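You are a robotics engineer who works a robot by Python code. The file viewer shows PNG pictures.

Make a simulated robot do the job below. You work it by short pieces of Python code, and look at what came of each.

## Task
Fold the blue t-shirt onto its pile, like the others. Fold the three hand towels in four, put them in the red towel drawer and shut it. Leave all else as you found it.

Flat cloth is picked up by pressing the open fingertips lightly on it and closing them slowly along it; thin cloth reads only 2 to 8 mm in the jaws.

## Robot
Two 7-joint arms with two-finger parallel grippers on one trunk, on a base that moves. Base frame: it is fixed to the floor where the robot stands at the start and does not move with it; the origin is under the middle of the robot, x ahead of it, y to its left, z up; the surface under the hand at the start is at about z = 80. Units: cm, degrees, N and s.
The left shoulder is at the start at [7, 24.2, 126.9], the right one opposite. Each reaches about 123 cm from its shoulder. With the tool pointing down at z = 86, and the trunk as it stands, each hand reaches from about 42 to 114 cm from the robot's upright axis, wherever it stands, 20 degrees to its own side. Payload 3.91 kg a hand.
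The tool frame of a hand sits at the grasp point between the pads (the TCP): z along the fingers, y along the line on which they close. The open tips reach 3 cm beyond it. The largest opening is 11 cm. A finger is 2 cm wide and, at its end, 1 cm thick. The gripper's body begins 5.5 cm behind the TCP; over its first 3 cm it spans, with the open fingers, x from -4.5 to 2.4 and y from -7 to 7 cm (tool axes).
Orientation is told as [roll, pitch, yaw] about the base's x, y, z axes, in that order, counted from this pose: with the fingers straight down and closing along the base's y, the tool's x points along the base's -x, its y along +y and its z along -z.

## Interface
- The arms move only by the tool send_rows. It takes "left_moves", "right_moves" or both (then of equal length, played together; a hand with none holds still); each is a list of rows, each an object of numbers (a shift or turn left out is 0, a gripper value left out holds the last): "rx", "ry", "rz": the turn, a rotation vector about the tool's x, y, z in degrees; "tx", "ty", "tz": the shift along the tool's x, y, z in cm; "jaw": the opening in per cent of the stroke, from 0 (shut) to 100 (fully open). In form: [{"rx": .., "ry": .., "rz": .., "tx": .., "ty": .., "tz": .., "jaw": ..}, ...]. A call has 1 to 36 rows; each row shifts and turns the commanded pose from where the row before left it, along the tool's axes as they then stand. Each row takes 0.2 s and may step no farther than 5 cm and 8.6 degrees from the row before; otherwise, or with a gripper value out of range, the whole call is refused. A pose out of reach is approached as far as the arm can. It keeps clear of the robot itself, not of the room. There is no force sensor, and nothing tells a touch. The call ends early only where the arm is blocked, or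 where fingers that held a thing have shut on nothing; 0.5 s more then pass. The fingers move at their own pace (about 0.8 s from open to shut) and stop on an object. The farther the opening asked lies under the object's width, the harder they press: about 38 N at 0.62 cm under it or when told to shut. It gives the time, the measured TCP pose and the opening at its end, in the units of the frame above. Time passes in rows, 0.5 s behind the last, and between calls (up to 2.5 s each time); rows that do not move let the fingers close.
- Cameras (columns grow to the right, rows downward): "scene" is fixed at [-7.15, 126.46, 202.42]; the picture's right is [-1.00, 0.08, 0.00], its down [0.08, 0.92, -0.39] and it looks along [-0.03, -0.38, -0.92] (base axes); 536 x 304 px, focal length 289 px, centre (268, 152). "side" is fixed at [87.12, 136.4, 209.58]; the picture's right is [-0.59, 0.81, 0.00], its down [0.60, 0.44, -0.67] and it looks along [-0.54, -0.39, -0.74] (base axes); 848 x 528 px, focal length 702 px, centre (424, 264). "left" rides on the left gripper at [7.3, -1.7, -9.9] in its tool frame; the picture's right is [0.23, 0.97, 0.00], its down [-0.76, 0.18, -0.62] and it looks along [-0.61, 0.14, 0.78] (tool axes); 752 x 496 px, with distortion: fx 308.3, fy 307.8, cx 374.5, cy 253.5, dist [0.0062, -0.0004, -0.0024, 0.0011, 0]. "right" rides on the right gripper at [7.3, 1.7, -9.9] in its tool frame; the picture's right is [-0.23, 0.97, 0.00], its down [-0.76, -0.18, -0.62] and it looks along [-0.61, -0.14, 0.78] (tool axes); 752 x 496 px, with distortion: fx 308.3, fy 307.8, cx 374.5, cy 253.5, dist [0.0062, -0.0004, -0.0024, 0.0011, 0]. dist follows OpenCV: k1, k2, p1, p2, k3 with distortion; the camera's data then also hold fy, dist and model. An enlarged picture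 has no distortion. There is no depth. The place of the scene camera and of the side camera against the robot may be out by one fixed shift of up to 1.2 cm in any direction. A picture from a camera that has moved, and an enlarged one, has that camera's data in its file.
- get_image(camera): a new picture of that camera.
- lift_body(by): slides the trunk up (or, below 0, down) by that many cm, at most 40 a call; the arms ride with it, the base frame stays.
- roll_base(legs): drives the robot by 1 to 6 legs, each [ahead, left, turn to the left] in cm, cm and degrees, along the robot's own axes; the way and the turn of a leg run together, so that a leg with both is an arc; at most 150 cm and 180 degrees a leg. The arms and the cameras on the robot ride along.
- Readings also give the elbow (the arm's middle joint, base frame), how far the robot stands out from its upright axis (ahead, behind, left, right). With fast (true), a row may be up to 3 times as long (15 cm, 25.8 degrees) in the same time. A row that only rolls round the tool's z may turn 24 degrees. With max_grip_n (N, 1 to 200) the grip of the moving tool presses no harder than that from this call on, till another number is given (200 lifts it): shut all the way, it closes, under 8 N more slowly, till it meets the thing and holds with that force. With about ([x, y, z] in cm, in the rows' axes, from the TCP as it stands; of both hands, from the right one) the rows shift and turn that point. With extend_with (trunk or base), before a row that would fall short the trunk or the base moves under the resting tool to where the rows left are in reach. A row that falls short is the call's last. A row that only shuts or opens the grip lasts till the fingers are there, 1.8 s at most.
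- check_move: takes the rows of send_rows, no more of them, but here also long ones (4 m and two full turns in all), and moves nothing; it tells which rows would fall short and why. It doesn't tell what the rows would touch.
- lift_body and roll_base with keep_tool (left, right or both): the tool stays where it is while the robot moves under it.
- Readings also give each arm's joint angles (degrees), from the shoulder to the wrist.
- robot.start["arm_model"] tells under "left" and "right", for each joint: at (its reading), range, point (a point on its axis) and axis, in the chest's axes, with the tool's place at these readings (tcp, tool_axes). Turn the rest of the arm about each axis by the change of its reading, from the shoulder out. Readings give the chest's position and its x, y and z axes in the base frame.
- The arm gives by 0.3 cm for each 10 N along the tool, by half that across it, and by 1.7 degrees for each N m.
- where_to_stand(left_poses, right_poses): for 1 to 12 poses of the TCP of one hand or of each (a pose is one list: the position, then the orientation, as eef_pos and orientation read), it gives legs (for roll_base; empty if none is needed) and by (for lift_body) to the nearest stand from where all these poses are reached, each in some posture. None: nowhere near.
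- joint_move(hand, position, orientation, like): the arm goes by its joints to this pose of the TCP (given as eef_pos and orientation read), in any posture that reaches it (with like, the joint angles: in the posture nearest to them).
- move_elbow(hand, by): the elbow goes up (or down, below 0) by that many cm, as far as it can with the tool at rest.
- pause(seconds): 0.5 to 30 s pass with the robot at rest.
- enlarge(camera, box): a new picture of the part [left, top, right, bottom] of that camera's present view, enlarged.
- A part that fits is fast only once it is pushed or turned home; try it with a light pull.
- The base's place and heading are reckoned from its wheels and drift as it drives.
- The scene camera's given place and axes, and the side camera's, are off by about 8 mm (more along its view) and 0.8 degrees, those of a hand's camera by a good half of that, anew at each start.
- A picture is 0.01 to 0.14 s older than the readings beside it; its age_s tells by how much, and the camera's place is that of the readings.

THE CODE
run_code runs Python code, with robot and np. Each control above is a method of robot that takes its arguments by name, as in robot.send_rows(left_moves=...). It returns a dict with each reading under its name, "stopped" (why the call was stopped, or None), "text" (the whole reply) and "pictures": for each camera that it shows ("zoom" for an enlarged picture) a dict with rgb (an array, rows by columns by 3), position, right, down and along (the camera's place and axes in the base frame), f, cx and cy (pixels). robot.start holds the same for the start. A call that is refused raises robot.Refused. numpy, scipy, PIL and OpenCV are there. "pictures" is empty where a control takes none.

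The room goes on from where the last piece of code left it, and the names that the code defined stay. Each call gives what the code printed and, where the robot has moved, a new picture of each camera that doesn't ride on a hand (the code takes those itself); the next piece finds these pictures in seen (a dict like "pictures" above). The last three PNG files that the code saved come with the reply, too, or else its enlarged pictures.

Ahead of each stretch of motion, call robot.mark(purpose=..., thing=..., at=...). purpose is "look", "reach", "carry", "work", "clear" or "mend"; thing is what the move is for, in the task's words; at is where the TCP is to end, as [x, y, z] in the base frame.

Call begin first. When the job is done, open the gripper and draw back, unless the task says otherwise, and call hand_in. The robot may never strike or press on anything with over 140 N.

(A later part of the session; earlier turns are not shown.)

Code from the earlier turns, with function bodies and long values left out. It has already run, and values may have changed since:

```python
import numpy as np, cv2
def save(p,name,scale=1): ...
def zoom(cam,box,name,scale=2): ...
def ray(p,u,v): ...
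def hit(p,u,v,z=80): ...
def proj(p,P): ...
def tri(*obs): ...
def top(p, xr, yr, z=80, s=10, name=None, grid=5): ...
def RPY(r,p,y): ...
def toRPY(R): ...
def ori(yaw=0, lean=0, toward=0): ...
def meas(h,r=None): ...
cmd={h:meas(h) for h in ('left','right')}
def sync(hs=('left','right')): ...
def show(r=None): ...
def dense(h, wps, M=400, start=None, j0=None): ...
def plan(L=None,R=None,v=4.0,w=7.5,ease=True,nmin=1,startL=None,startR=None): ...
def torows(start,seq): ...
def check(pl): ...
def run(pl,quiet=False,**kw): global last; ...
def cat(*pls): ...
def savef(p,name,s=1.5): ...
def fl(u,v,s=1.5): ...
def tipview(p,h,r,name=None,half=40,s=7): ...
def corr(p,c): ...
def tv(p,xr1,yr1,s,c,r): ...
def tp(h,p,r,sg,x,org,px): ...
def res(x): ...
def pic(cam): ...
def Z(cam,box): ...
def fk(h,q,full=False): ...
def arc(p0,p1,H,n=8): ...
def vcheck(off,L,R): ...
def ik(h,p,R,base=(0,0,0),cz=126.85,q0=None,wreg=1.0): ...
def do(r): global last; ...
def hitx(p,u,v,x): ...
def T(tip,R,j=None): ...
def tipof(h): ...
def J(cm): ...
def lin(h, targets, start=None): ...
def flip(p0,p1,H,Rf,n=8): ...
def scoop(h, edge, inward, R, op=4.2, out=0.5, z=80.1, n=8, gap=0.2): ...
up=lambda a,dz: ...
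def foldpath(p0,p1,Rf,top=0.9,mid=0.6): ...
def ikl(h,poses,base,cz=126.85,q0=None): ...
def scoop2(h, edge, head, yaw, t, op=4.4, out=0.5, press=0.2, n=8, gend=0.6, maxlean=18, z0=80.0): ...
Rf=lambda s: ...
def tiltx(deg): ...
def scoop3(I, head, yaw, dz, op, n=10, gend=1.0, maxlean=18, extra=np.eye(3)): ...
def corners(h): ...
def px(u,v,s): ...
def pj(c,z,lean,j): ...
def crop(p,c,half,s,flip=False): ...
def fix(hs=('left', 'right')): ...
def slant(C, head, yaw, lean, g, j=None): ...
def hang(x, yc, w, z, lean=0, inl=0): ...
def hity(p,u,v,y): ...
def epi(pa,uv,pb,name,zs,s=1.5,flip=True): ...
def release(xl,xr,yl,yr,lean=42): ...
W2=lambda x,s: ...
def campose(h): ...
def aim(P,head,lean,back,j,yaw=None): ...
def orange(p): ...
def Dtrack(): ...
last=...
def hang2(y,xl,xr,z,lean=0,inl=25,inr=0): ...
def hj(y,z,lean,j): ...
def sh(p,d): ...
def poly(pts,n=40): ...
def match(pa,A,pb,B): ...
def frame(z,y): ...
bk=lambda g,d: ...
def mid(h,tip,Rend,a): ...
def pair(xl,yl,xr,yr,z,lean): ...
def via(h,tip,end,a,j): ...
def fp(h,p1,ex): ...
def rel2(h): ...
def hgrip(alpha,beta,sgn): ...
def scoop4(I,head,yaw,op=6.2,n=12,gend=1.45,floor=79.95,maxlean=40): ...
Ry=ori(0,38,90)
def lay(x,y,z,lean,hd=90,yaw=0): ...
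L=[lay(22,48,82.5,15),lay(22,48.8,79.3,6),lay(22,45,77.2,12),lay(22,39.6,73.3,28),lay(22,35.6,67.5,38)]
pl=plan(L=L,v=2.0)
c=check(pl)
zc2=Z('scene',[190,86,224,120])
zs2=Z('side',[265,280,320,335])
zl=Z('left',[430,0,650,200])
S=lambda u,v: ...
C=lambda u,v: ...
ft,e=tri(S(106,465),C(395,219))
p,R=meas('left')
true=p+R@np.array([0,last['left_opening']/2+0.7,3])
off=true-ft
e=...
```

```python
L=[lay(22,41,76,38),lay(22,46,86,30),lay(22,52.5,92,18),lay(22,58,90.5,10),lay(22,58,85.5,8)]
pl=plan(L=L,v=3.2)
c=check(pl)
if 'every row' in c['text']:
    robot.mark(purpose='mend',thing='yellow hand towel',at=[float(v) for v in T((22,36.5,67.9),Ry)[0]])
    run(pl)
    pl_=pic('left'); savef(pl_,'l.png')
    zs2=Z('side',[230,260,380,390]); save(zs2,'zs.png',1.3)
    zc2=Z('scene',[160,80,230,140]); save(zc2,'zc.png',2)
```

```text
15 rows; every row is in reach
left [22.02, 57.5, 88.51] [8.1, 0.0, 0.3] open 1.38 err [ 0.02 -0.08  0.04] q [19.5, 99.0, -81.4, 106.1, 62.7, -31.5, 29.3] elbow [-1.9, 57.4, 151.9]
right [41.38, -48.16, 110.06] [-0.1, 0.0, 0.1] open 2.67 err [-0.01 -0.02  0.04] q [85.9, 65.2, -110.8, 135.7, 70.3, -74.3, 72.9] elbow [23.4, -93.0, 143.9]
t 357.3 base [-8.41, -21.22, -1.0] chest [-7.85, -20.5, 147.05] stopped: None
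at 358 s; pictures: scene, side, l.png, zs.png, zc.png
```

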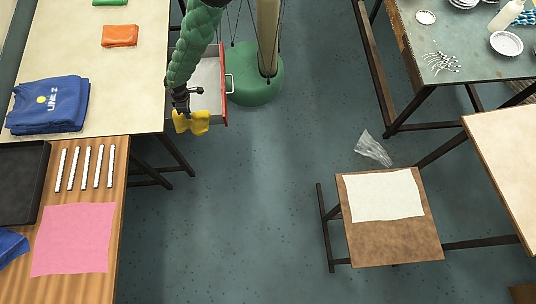

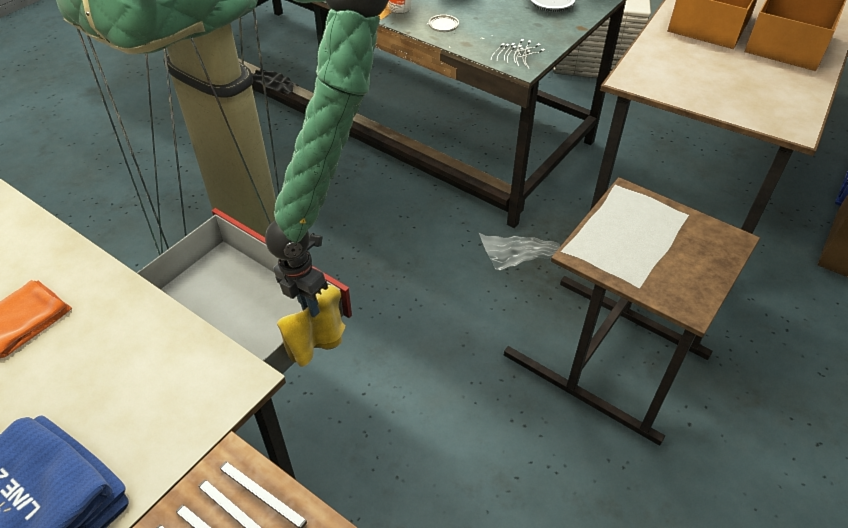

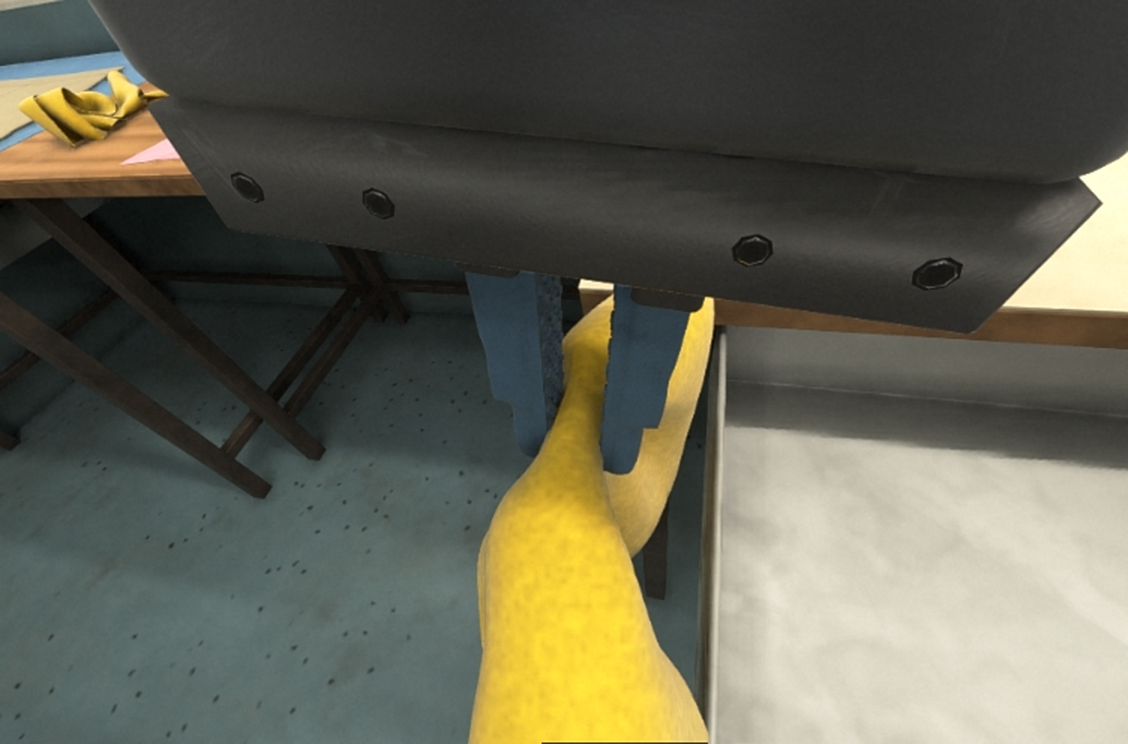

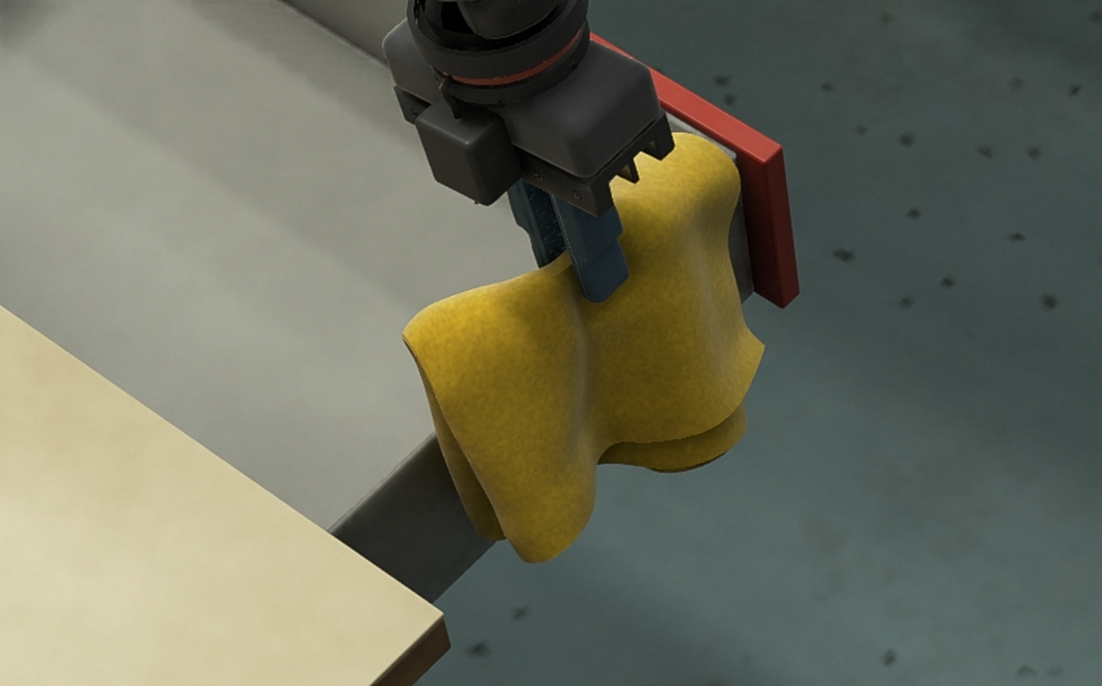

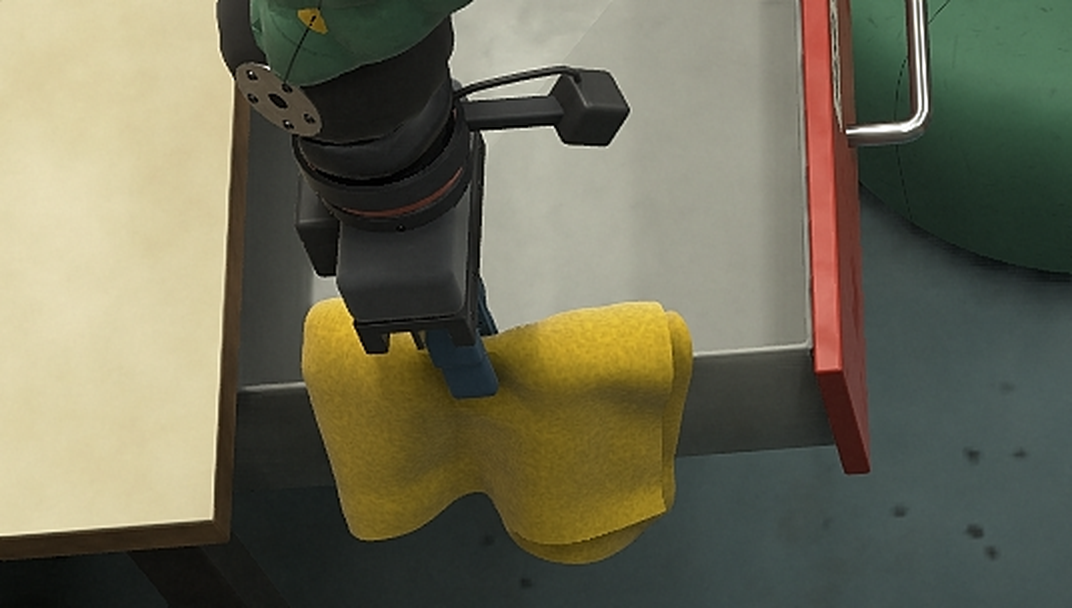

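```python
L=[lay(22,51.5,82,20),lay(22,46.5,75.5,34),lay(22,42.5,70.3,40),lay(22,38.5,68.4,40),lay(22,35.4,68.0,39)]
pl=plan(L=L,v=2.0)
c=check(pl)
if 'every row' in c['text']:
    robot.mark(purpose='carry',thing='yellow hand towel',at=[float(v) for v in L[-1][0]])
    run(pl)
    pl_=pic('left'); savef(pl_,'l.png')
    zs2=Z('side',[200,260,330,370]); save(zs2,'zs.png',1.3)
    zc2=Z('scene',[175,84,224,124]); save(zc2,'zc.png',2.2)
```

```text
17 rows; every row is in reach
left [22.0, 33.34, 70.4] [39.5, 0.1, 0.1] open 1.29 err [ 0.   -0.17  0.07] q [17.8, 65.8, -86.9, 106.5, 15.3, -82.6, 74.2] elbow [7.1, 51.1, 122.8]
right [41.41, -48.21, 110.03] [-0.1, 0.0, 0.1] open 2.67 err [ 0.02 -0.07  0.01] q [85.9, 65.0, -110.8, 135.8, 70.3, -74.5, 73.1] elbow [23.5, -92.9, 143.9]
t 362.3 base [-8.41, -21.22, -1.0] chest [-7.76, -20.73, 147.0] stopped: None
at 362 s; pictures: scene, side, l.png, zs.png, zc.png
```

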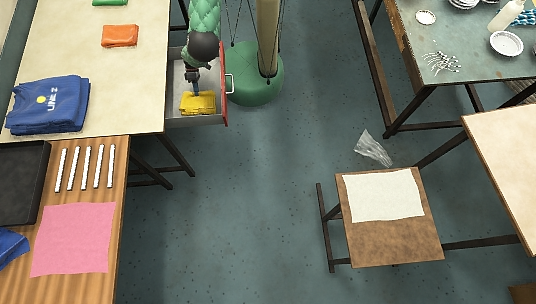

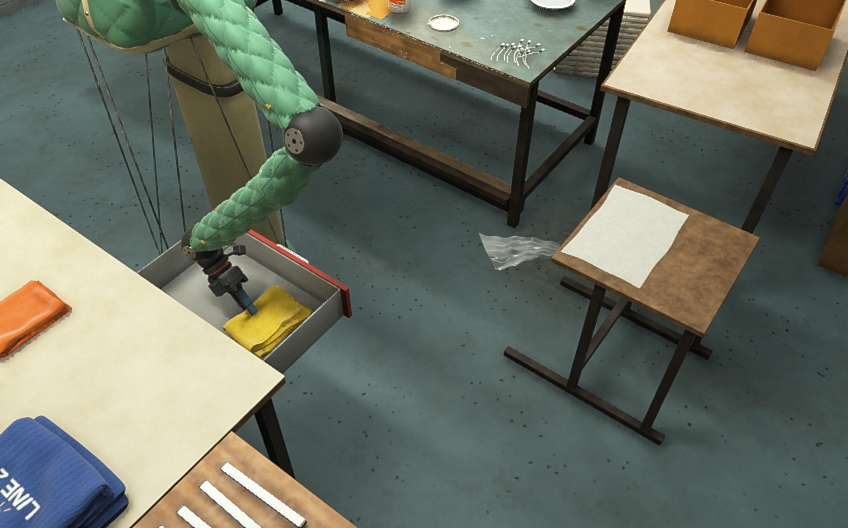

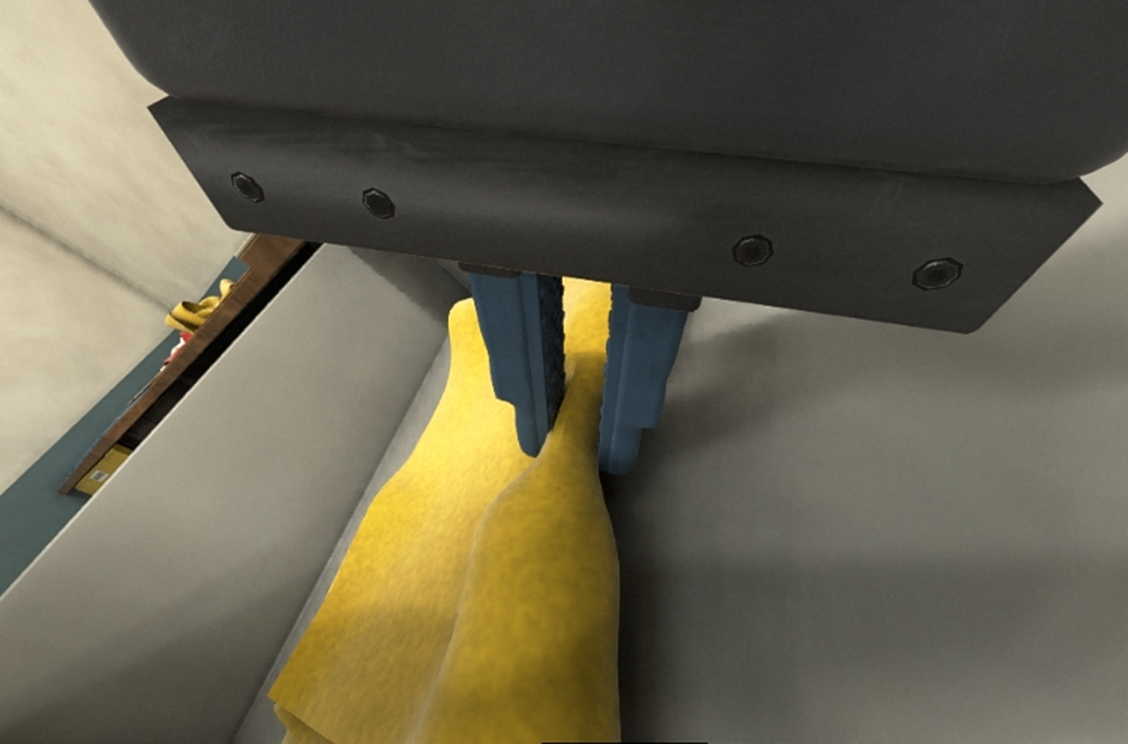

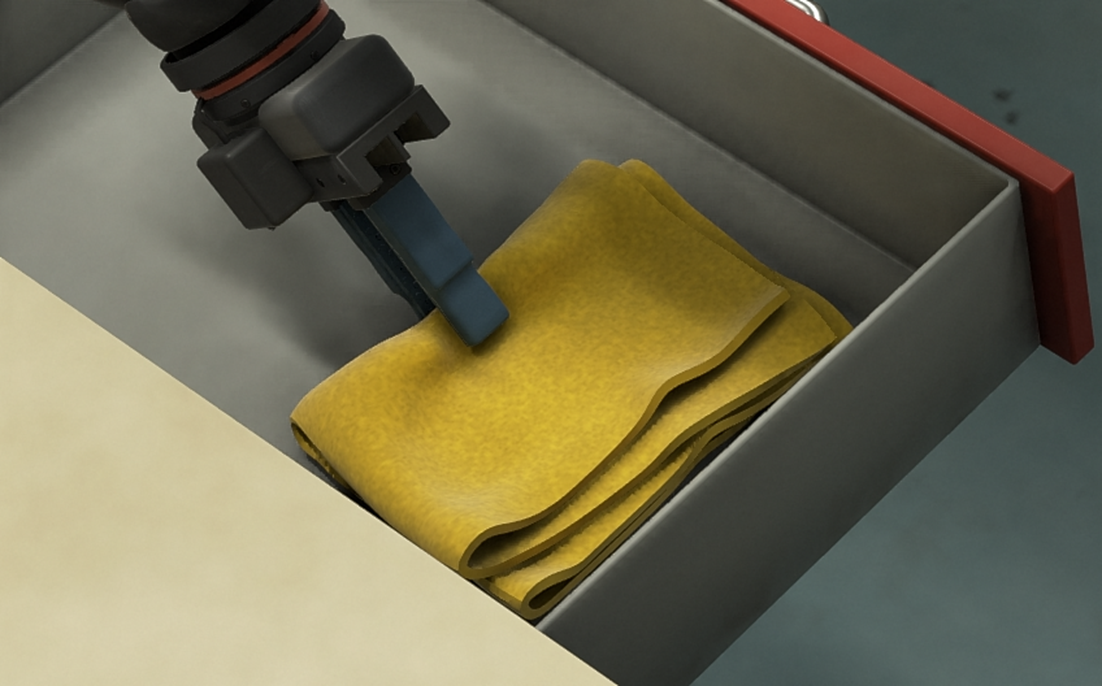

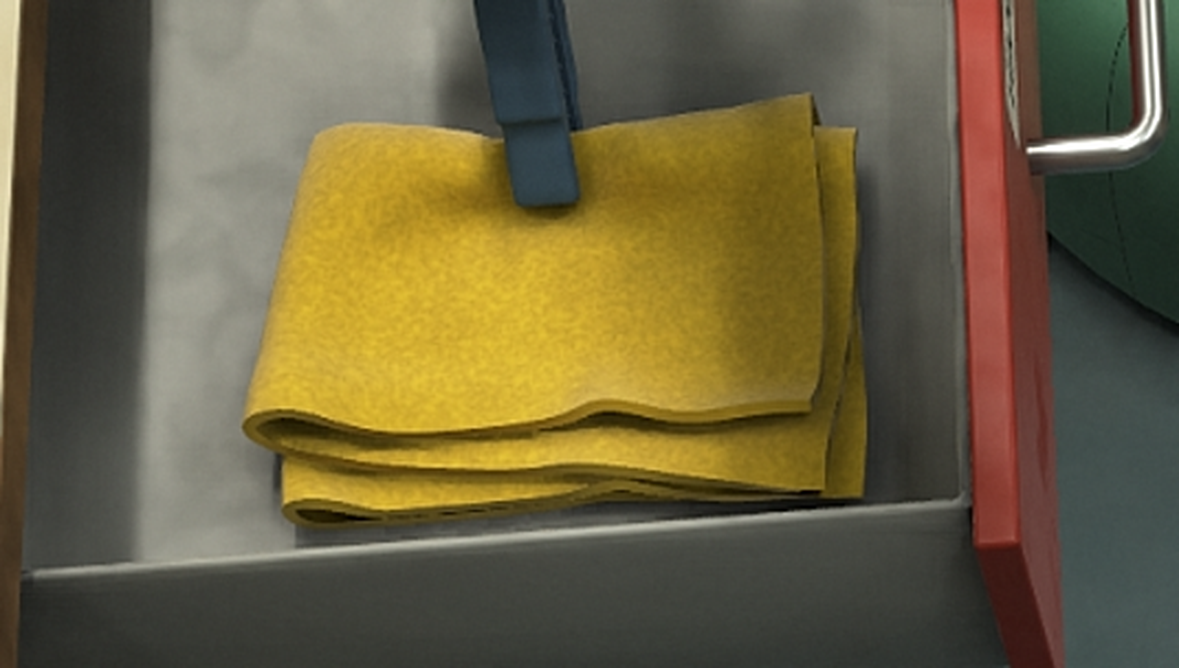

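```python
def letgo(hd,yaw,lean,back=4.2):
    p,R=cmd['left']; tip=p+3*R[:,2]; d=np.array([np.cos(np.radians(hd)),np.sin(np.radians(hd)),0]); u=d*np.cos(np.radians(lean))+np.array([0,0,np.sin(np.radians(lean))])
    a=T(tip+u*0.65,R,J(2.7)); b=T(tip+u*0.65-d*back+[0,0,0.5],R,J(3.0))
    return lin('left',[(a,3),(b,3)])
rows=letgo(90,0,39)
robot.mark(purpose='clear',thing='yellow hand towel',at=[float(v) for v in rows[-1][0]])
run({'left':rows})
sG,qG=scoop4((69,-24.8,81.35),-90,0)
L=[via('left',(22,29,80),sG,0.2,J(3.5)),via('left',(32,16,90),sG,0.45,J(4.5)),via('left',(58,-13,93),sG,0.9,J(6.2)),up(sG,8)]
pl=plan(L=L,v=4.5)
c=check(pl)
if 'every row' in c['text']:
    robot.mark(purpose='reach',thing='green hand towel',at=[float(v) for v in sG[0]])
    run(pl)
    pl_=pic('left'); savef(pl_,'l.png'); top(pl_,(52,85),(-42,-10),81.2,18,'tl.png')
    zc2=Z('scene',[175,84,224,124]); save(zc2,'zc.png',2.2)
```

```text
left [22.04, 29.69, 71.26] [38.8, -0.1, 0.0] open 3.06 err [ 0.04 -0.13  0.02] q [17.4, 64.3, -86.2, 109.1, 15.1, -86.0, 74.9] elbow [7.4, 50.4, 121.6]
right [41.39, -48.22, 110.04] [-0.1, 0.0, 0.1] open 2.67 err [ 0.   -0.08  0.02] q [85.9, 65.1, -110.8, 135.8, 70.3, -74.5, 73.1] elbow [23.5, -92.9, 143.9]
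t 364.7 base [-8.41, -21.22, -1.0] chest [-7.77, -20.72, 147.0] stopped: None
20 rows; every row is in reach
left [69.16, -21.36, 91.69] [-11.5, -0.1, 0.0] open 6.15 err [ 0.16 -0.2   0.02] q [46.7, 23.8, -66.0, 86.4, 57.3, -80.3, 54.1] elbow [36.9, 21.7, 113.3]
right [41.38, -48.35, 110.03] [0.0, -0.1, 0.1] open 2.67 err [-0.01 -0.21  0.01] q [86.0, 65.1, -110.8, 136.5, 70.0, -74.7, 73.8] elbow [23.4, -92.9, 143.9]
t 369.2 base [-8.41, -21.22, -1.0] chest [-7.3, -21.15, 146.98] stopped: None
at 369 s; pictures: scene, side, l.png, tl.png, zc.png
```

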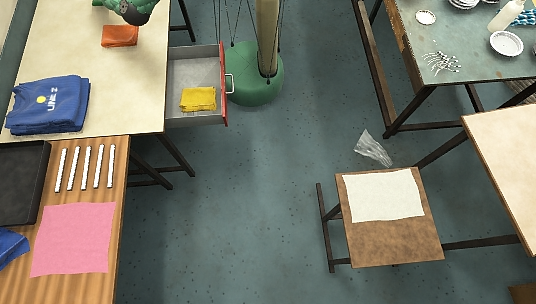

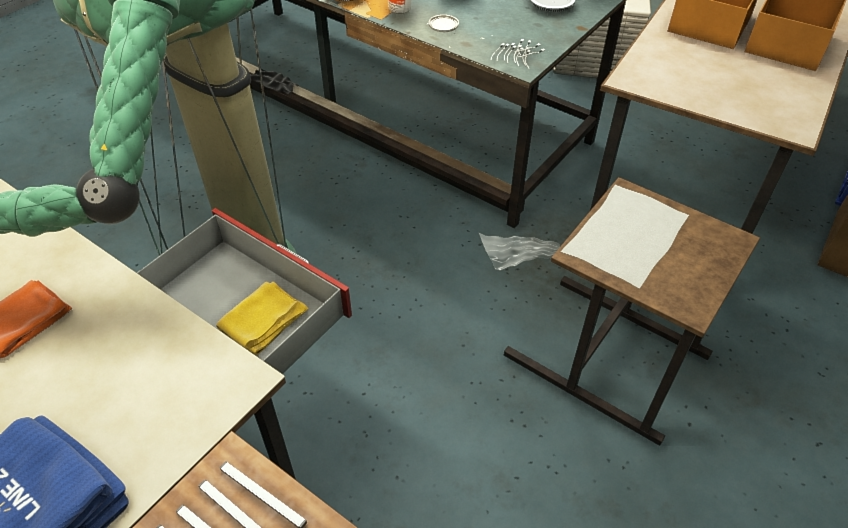

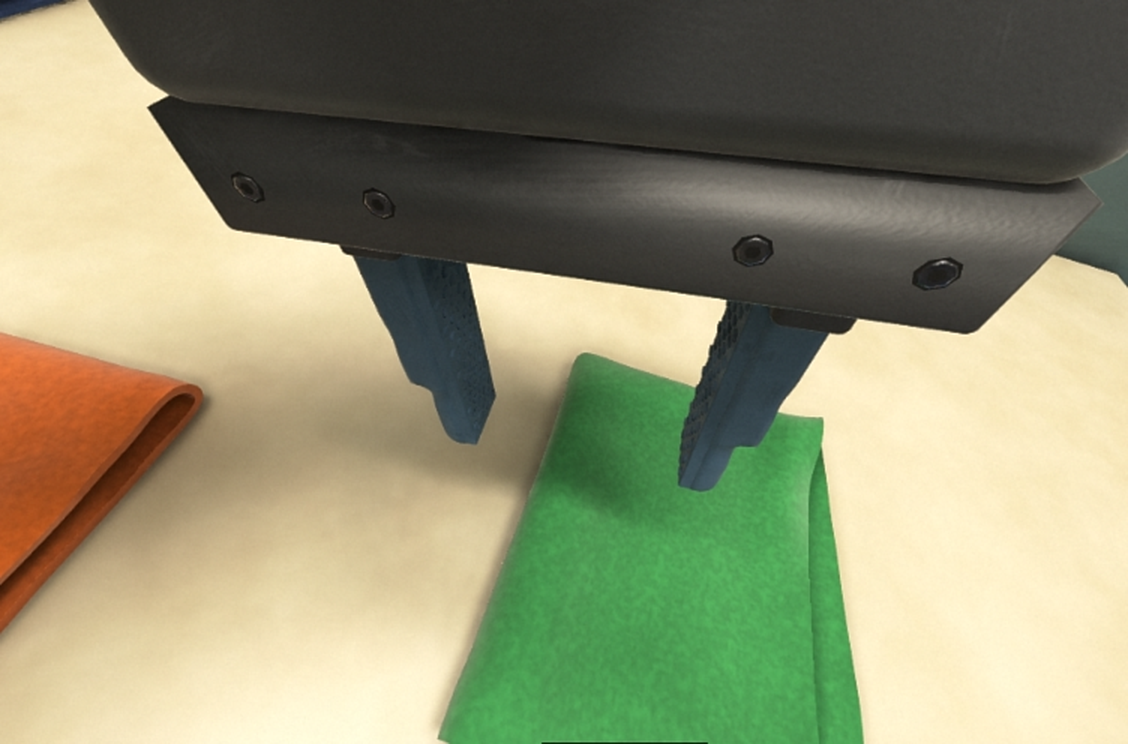

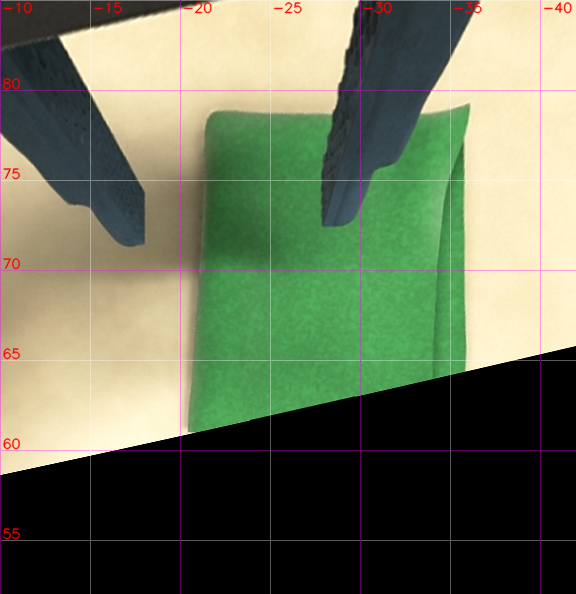

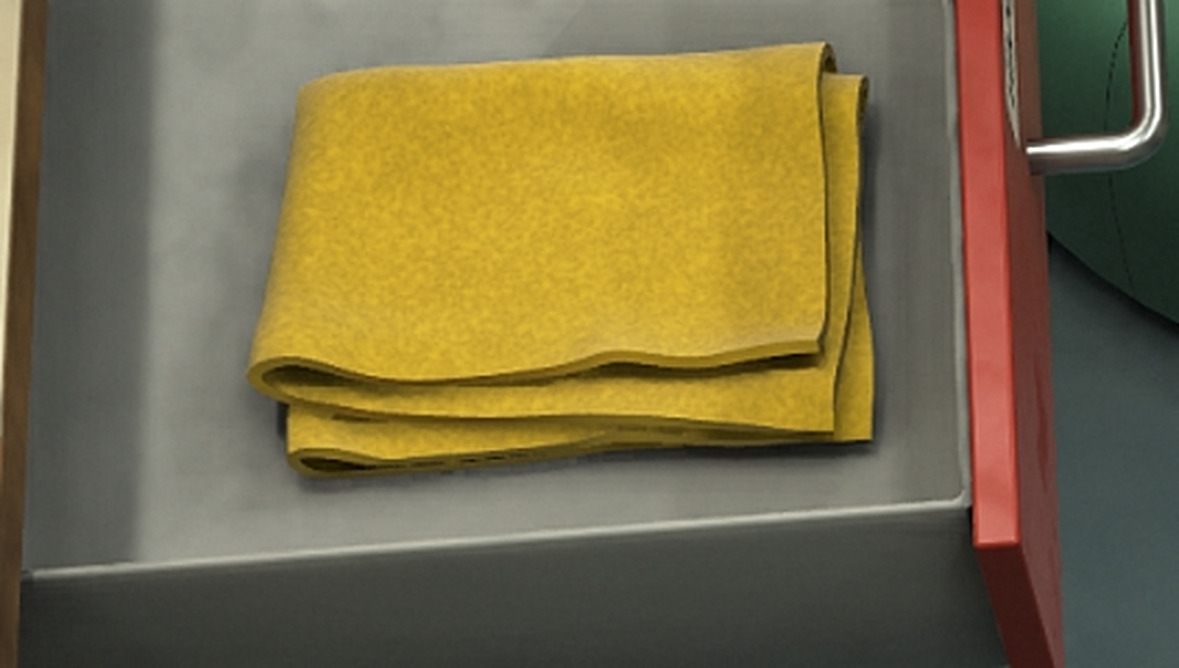

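```python
fix(['left'])
sG,qG=scoop4((69.0,-25.0,81.35),-93,-3)
pl={'left':lin('left',[(up(sG,2.0),2),(sG,2)])+qG}
c=check(pl)
run(pl)
zl=Z('left',[200,40,520,290]); savef(zl,'zl.png',1.4)
print(tipof('left'))
def layg(x,y,z,lean): return lay(x,y,z,lean,-90,0)
L=[T((69,-25.7,87),cmd['left'][1],0),T((67,-26,95),ori(-2,38,-92),0),layg(50,-11,96.5,40),layg(30,1,95,43),layg(22.5,3.3,90.5,40),layg(22,3.8,85.5,36)]
plc=plan(L=L,v=3.4)
c=check(plc)
```

```text
18 rows; every row is in reach
left [69.18, -22.58, 83.51] [-38.5, -0.2, -3.0] open 0.9 err [ 0.05 -0.01  0.26] q [36.4, 22.5, -56.8, 76.5, 75.0, -60.9, 28.8] elbow [30.9, 20.9, 107.1]
right [41.4, -48.37, 110.0] [0.0, 0.0, 0.1] open 2.67 err [ 0.01 -0.23 -0.02] q [85.9, 65.1, -110.8, 136.2, 70.1, -74.6, 73.5] elbow [23.5, -92.9, 143.9]
t 373.5 base [-8.41, -21.22, -1.0] chest [-7.44, -21.09, 147.01] stopped: None
[ 69.09 -24.45  81.16]
24 rows; every row is in reach
at 373 s; pictures: scene, side, zl.png
```

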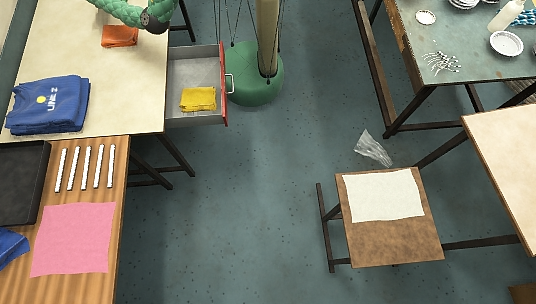

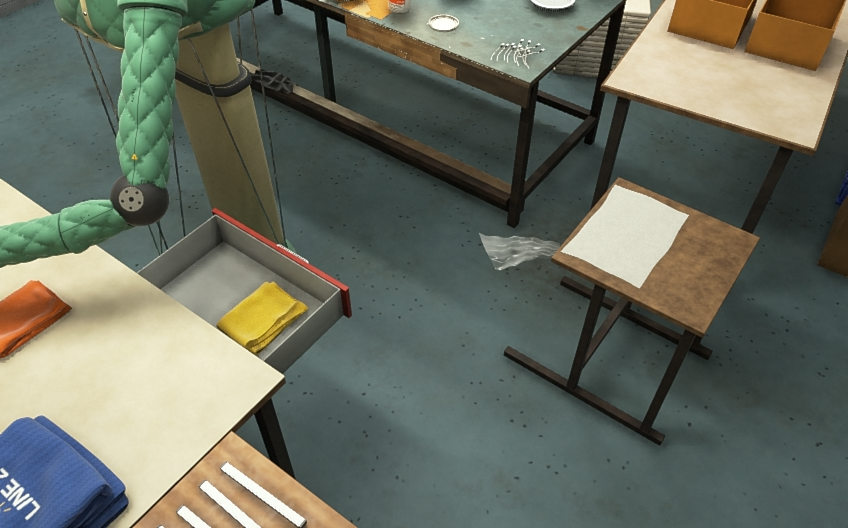

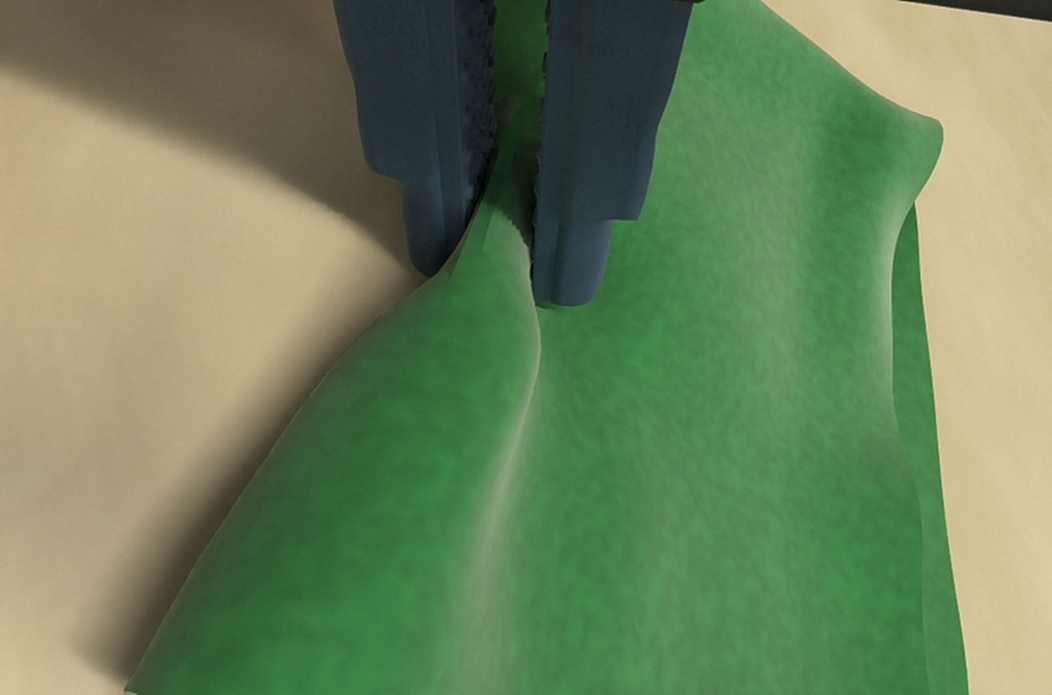

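```python
s2,q2=scoop4((68.86,-27.7,81.4),-93,-3,op=4.7,n=9)
d=np.array([np.cos(np.radians(-93)),np.sin(np.radians(-93)),0])
def lowerfix(lo,g,lean,hd=-93,yaw=-3):
    u=d*np.cos(np.radians(lean))+np.array([0,0,np.sin(np.radians(lean))]); return T(np.array(lo)+u*g/2,ori(yaw,lean,hd),J(g))
lo=np.array([69.05,-23.7,80.55])
rows=lin('left',[(lowerfix(lo,3.0,38),2),(lowerfix(lo+[0,0.3,-0.1],4.7,30),2),(s2,3)])+q2
robot.mark(purpose='mend',thing='green hand towel',at=[float(v) for v in q2[-1][0]])
run({'left':rows})
zl=Z('left',[200,40,520,290]); savef(zl,'zl.png',1.4)
zr=Z('right',[0,0,752,496]); savef(zr,'zr.png',1.4)
print(tipof('left'))
```

```text
left [69.03, -25.16, 83.35] [-39.9, -0.2, -3.1] open 0.99 err [0.04 0.06 0.12] q [36.6, 20.7, -57.4, 75.4, 75.4, -59.9, 28.7] elbow [31.3, 19.3, 106.8]
right [41.39, -48.38, 110.01] [0.0, 0.0, 0.1] open 2.67 err [ 0.   -0.24 -0.01] q [85.9, 65.1, -110.8, 136.2, 70.1, -74.6, 73.6] elbow [23.5, -92.9, 144.0]
t 377.8 base [-8.41, -21.22, -1.0] chest [-7.43, -21.12, 147.03] stopped: None
[ 68.93 -27.08  81.05]
at 378 s; pictures: scene, side, zl.png, zr.png
```

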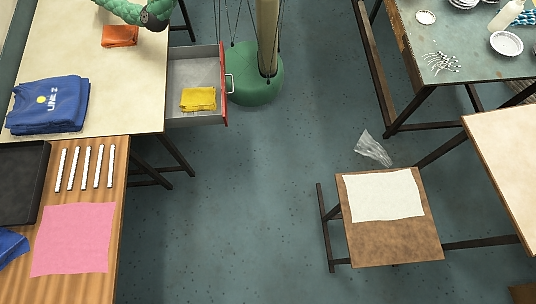

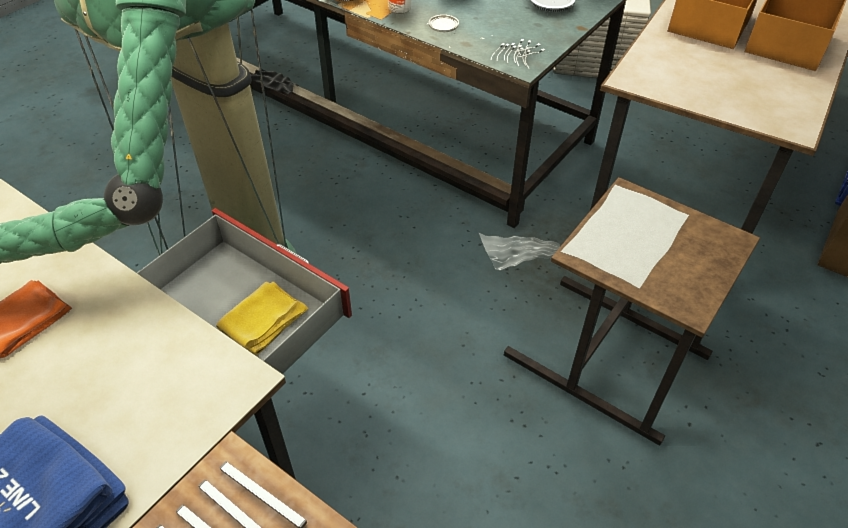

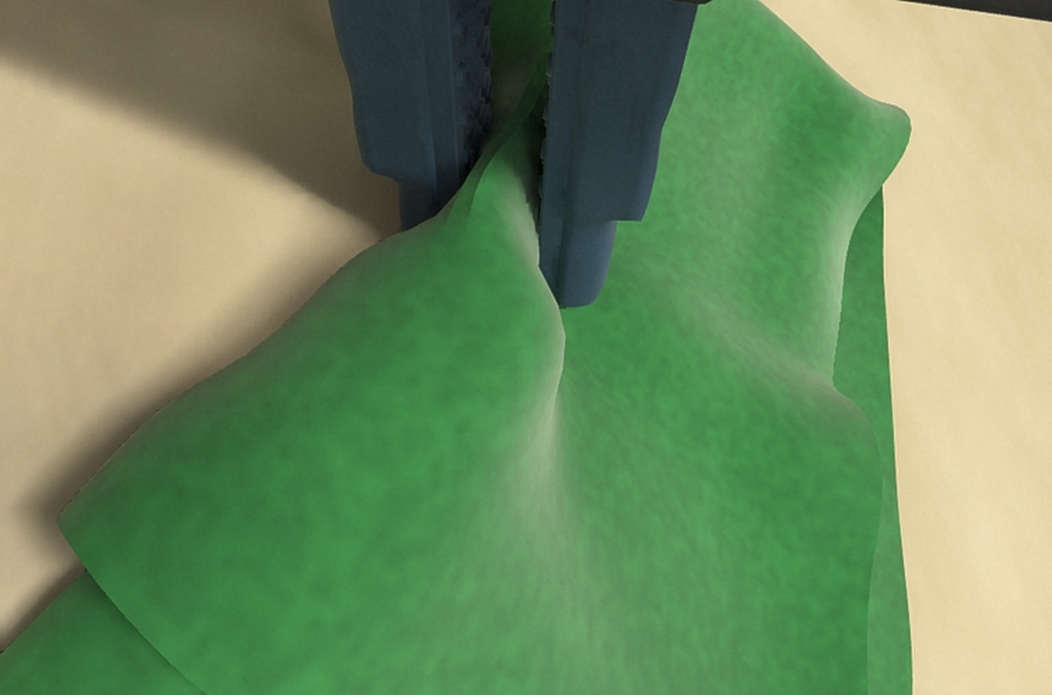

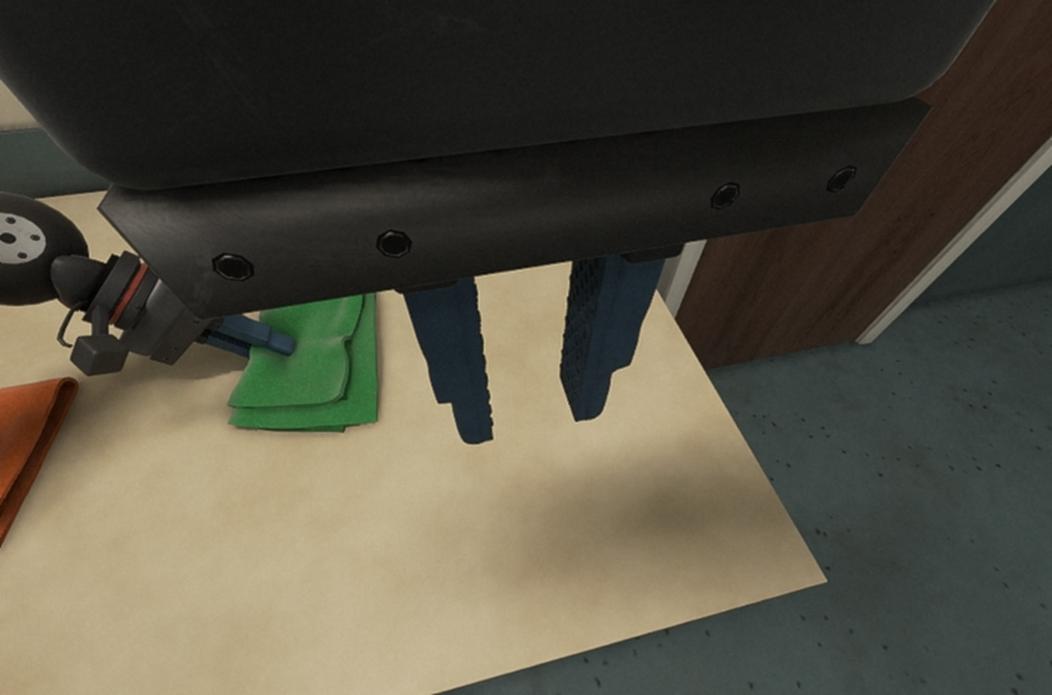

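```python
zr=Z('right',[470,175,610,300]); savef(zr,'zr.png',1.5)
zl=Z('left',[320,140,430,260]); savef(zl,'zl.png',1.4)
```

```text
at 378 s; pictures: zr.png, zl.png
```

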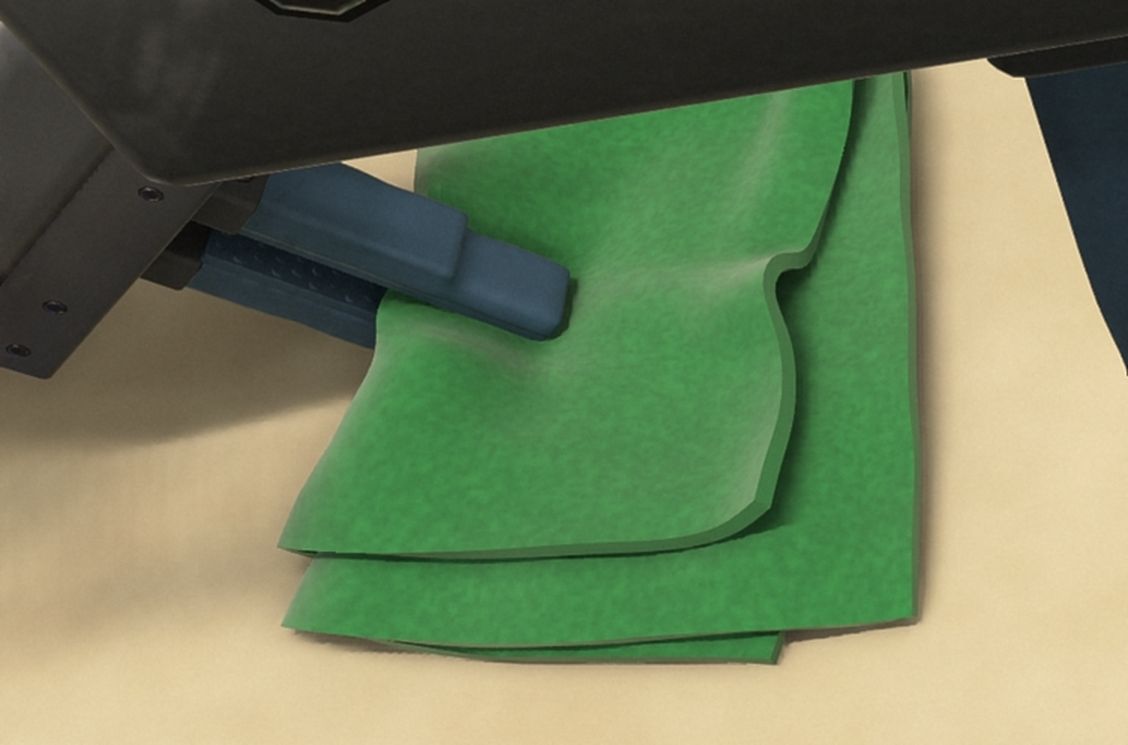

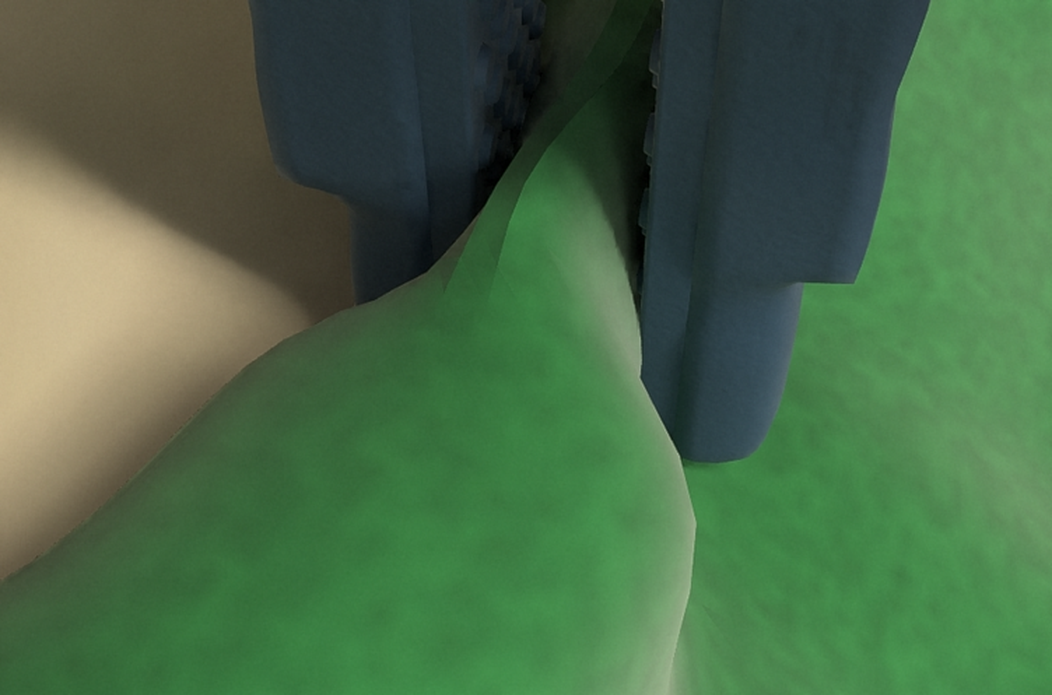

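```python
L=[T((69,-28,86),cmd['left'][1],0),T((67,-28,93.5),ori(-2,39,-92),0),layg(50,-12,95.5,40),layg(30,1,94,43),layg(22.5,3.3,89,40),layg(22,4.0,83.5,36)]
plc=plan(L=L,v=3.4)
c=check(plc)
if 'every row' in c['text']:
    robot.mark(purpose='carry',thing='green hand towel',at=[float(v) for v in layg(22,22,68,39)[0]])
    run(plc)
    pl_=pic('left'); savef(pl_,'l.png')
    zs2=Z('side',[90,130,300,330]); save(zs2,'zs.png',1.3)
    zc2=Z('scene',[150,10,240,90]); save(zc2,'zc.png',2.2)
```

```text
24 rows; every row is in reach
left [21.95, 5.85, 85.88] [-36.3, 0.0, -0.1] open 0.99 err [-0.05  0.09 -0.05] q [-4.7, 72.0, -54.7, 127.5, 63.0, -33.0, 40.7] elbow [-0.3, 53.9, 127.4]
right [41.4, -48.19, 110.05] [-0.1, 0.0, 0.1] open 2.67 err [ 0.01 -0.05  0.03] q [85.9, 65.0, -110.8, 135.7, 70.3, -74.4, 73.1] elbow [23.51, -92.9, 143.9]
t 383.1 base [-8.41, -21.22, -1.0] chest [-7.83, -20.7, 147.05] stopped: None
at 384 s; pictures: scene, side, l.png, zs.png, zc.png
```

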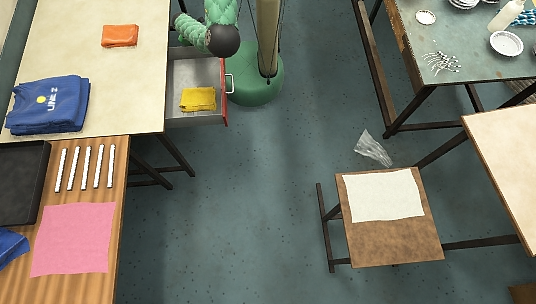

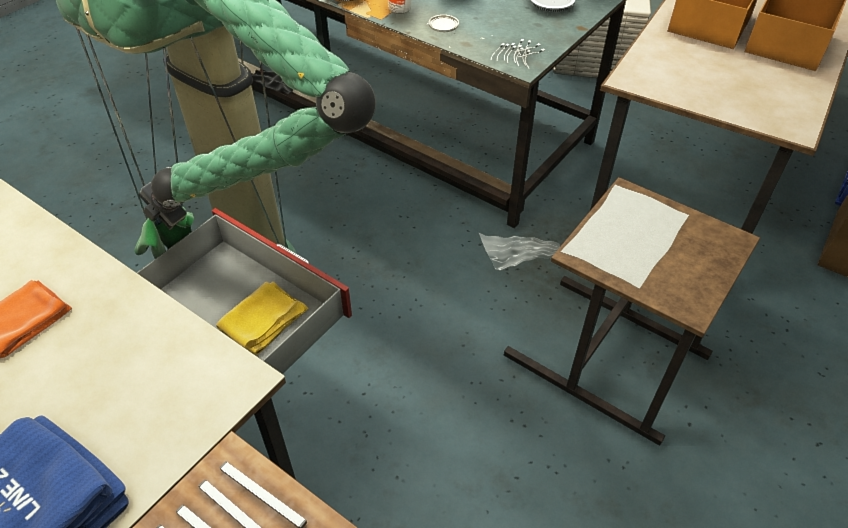

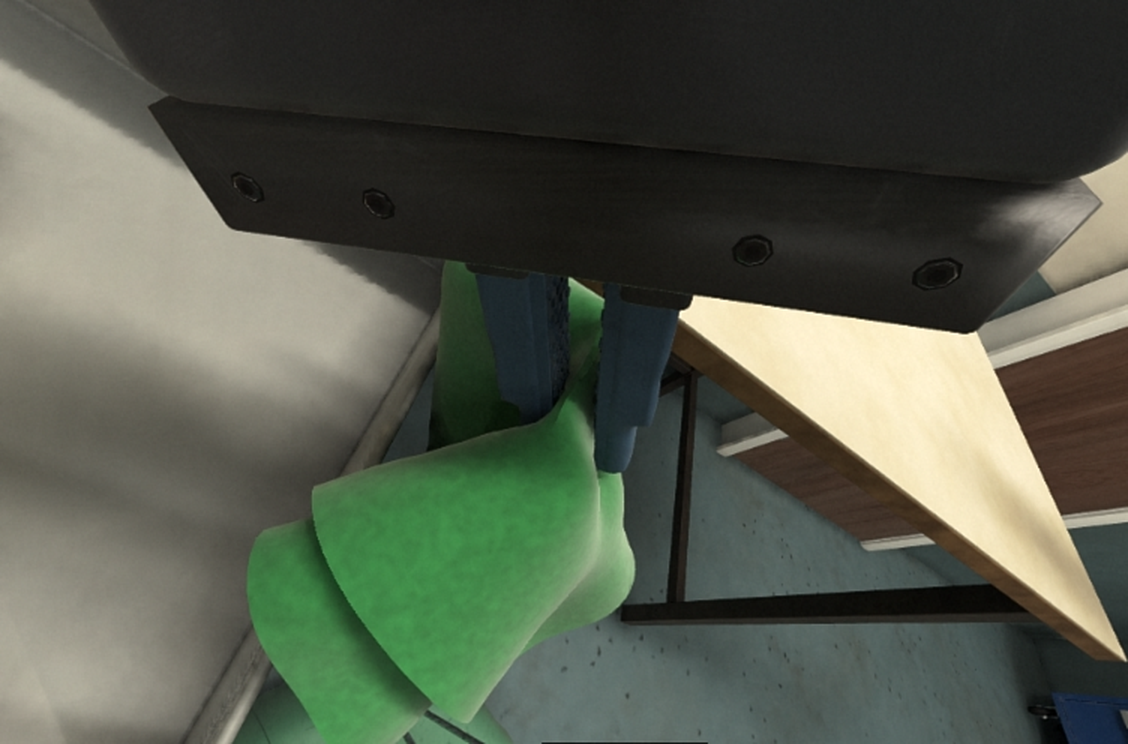

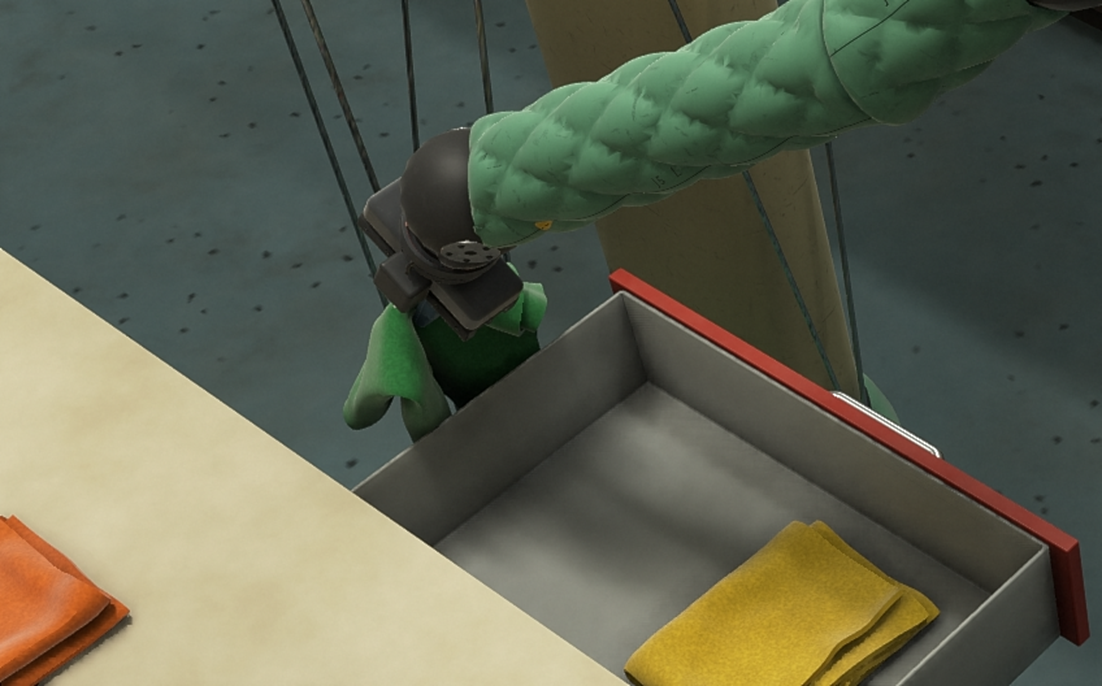

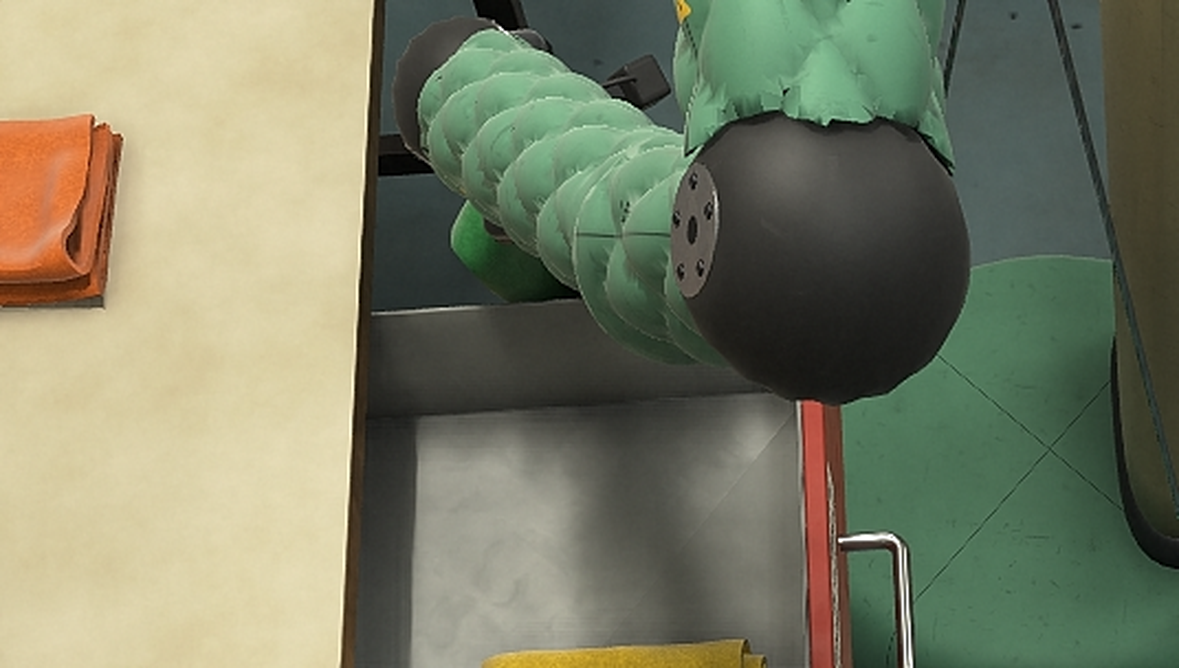

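```python
L=[layg(22,4.3,82.5,14),layg(22,9.5,80.8,14),layg(22,14,75.7,30),layg(22,17.3,70.5,39),layg(22,19.3,68.5,39),layg(22,20.8,68.0,38)]
pl=plan(L=L,v=1.9)
c=check(pl)
if 'every row' in c['text']:
    run(pl)
    pl_=pic('left'); savef(pl_,'l.png')
    zs2=Z('side',[130,200,330,370]); save(zs2,'zs.png',1.3)
    zc2=Z('scene',[160,40,240,120]); save(zc2,'zc.png',2.2)
```

```text
17 rows; every row is in reach
left [21.97, 22.8, 70.31] [-38.4, -0.3, 0.1] open 0.93 err [-0.03  0.15 -0.05] q [-8.5, 70.0, -54.2, 99.9, 111.0, -28.3, -16.5] elbow [-1.8, 53.2, 125.7]
right [41.39, -48.16, 110.05] [-0.1, 0.0, 0.1] open 2.67 err [ 0.   -0.02  0.03] q [85.9, 65.0, -110.8, 135.7, 70.4, -74.4, 73.1] elbow [23.51, -92.9, 143.9]
t 387.7 base [-8.41, -21.22, -1.0] chest [-7.86, -20.65, 146.99] stopped: None
at 388 s; pictures: scene, side, l.png, zs.png, zc.png
```

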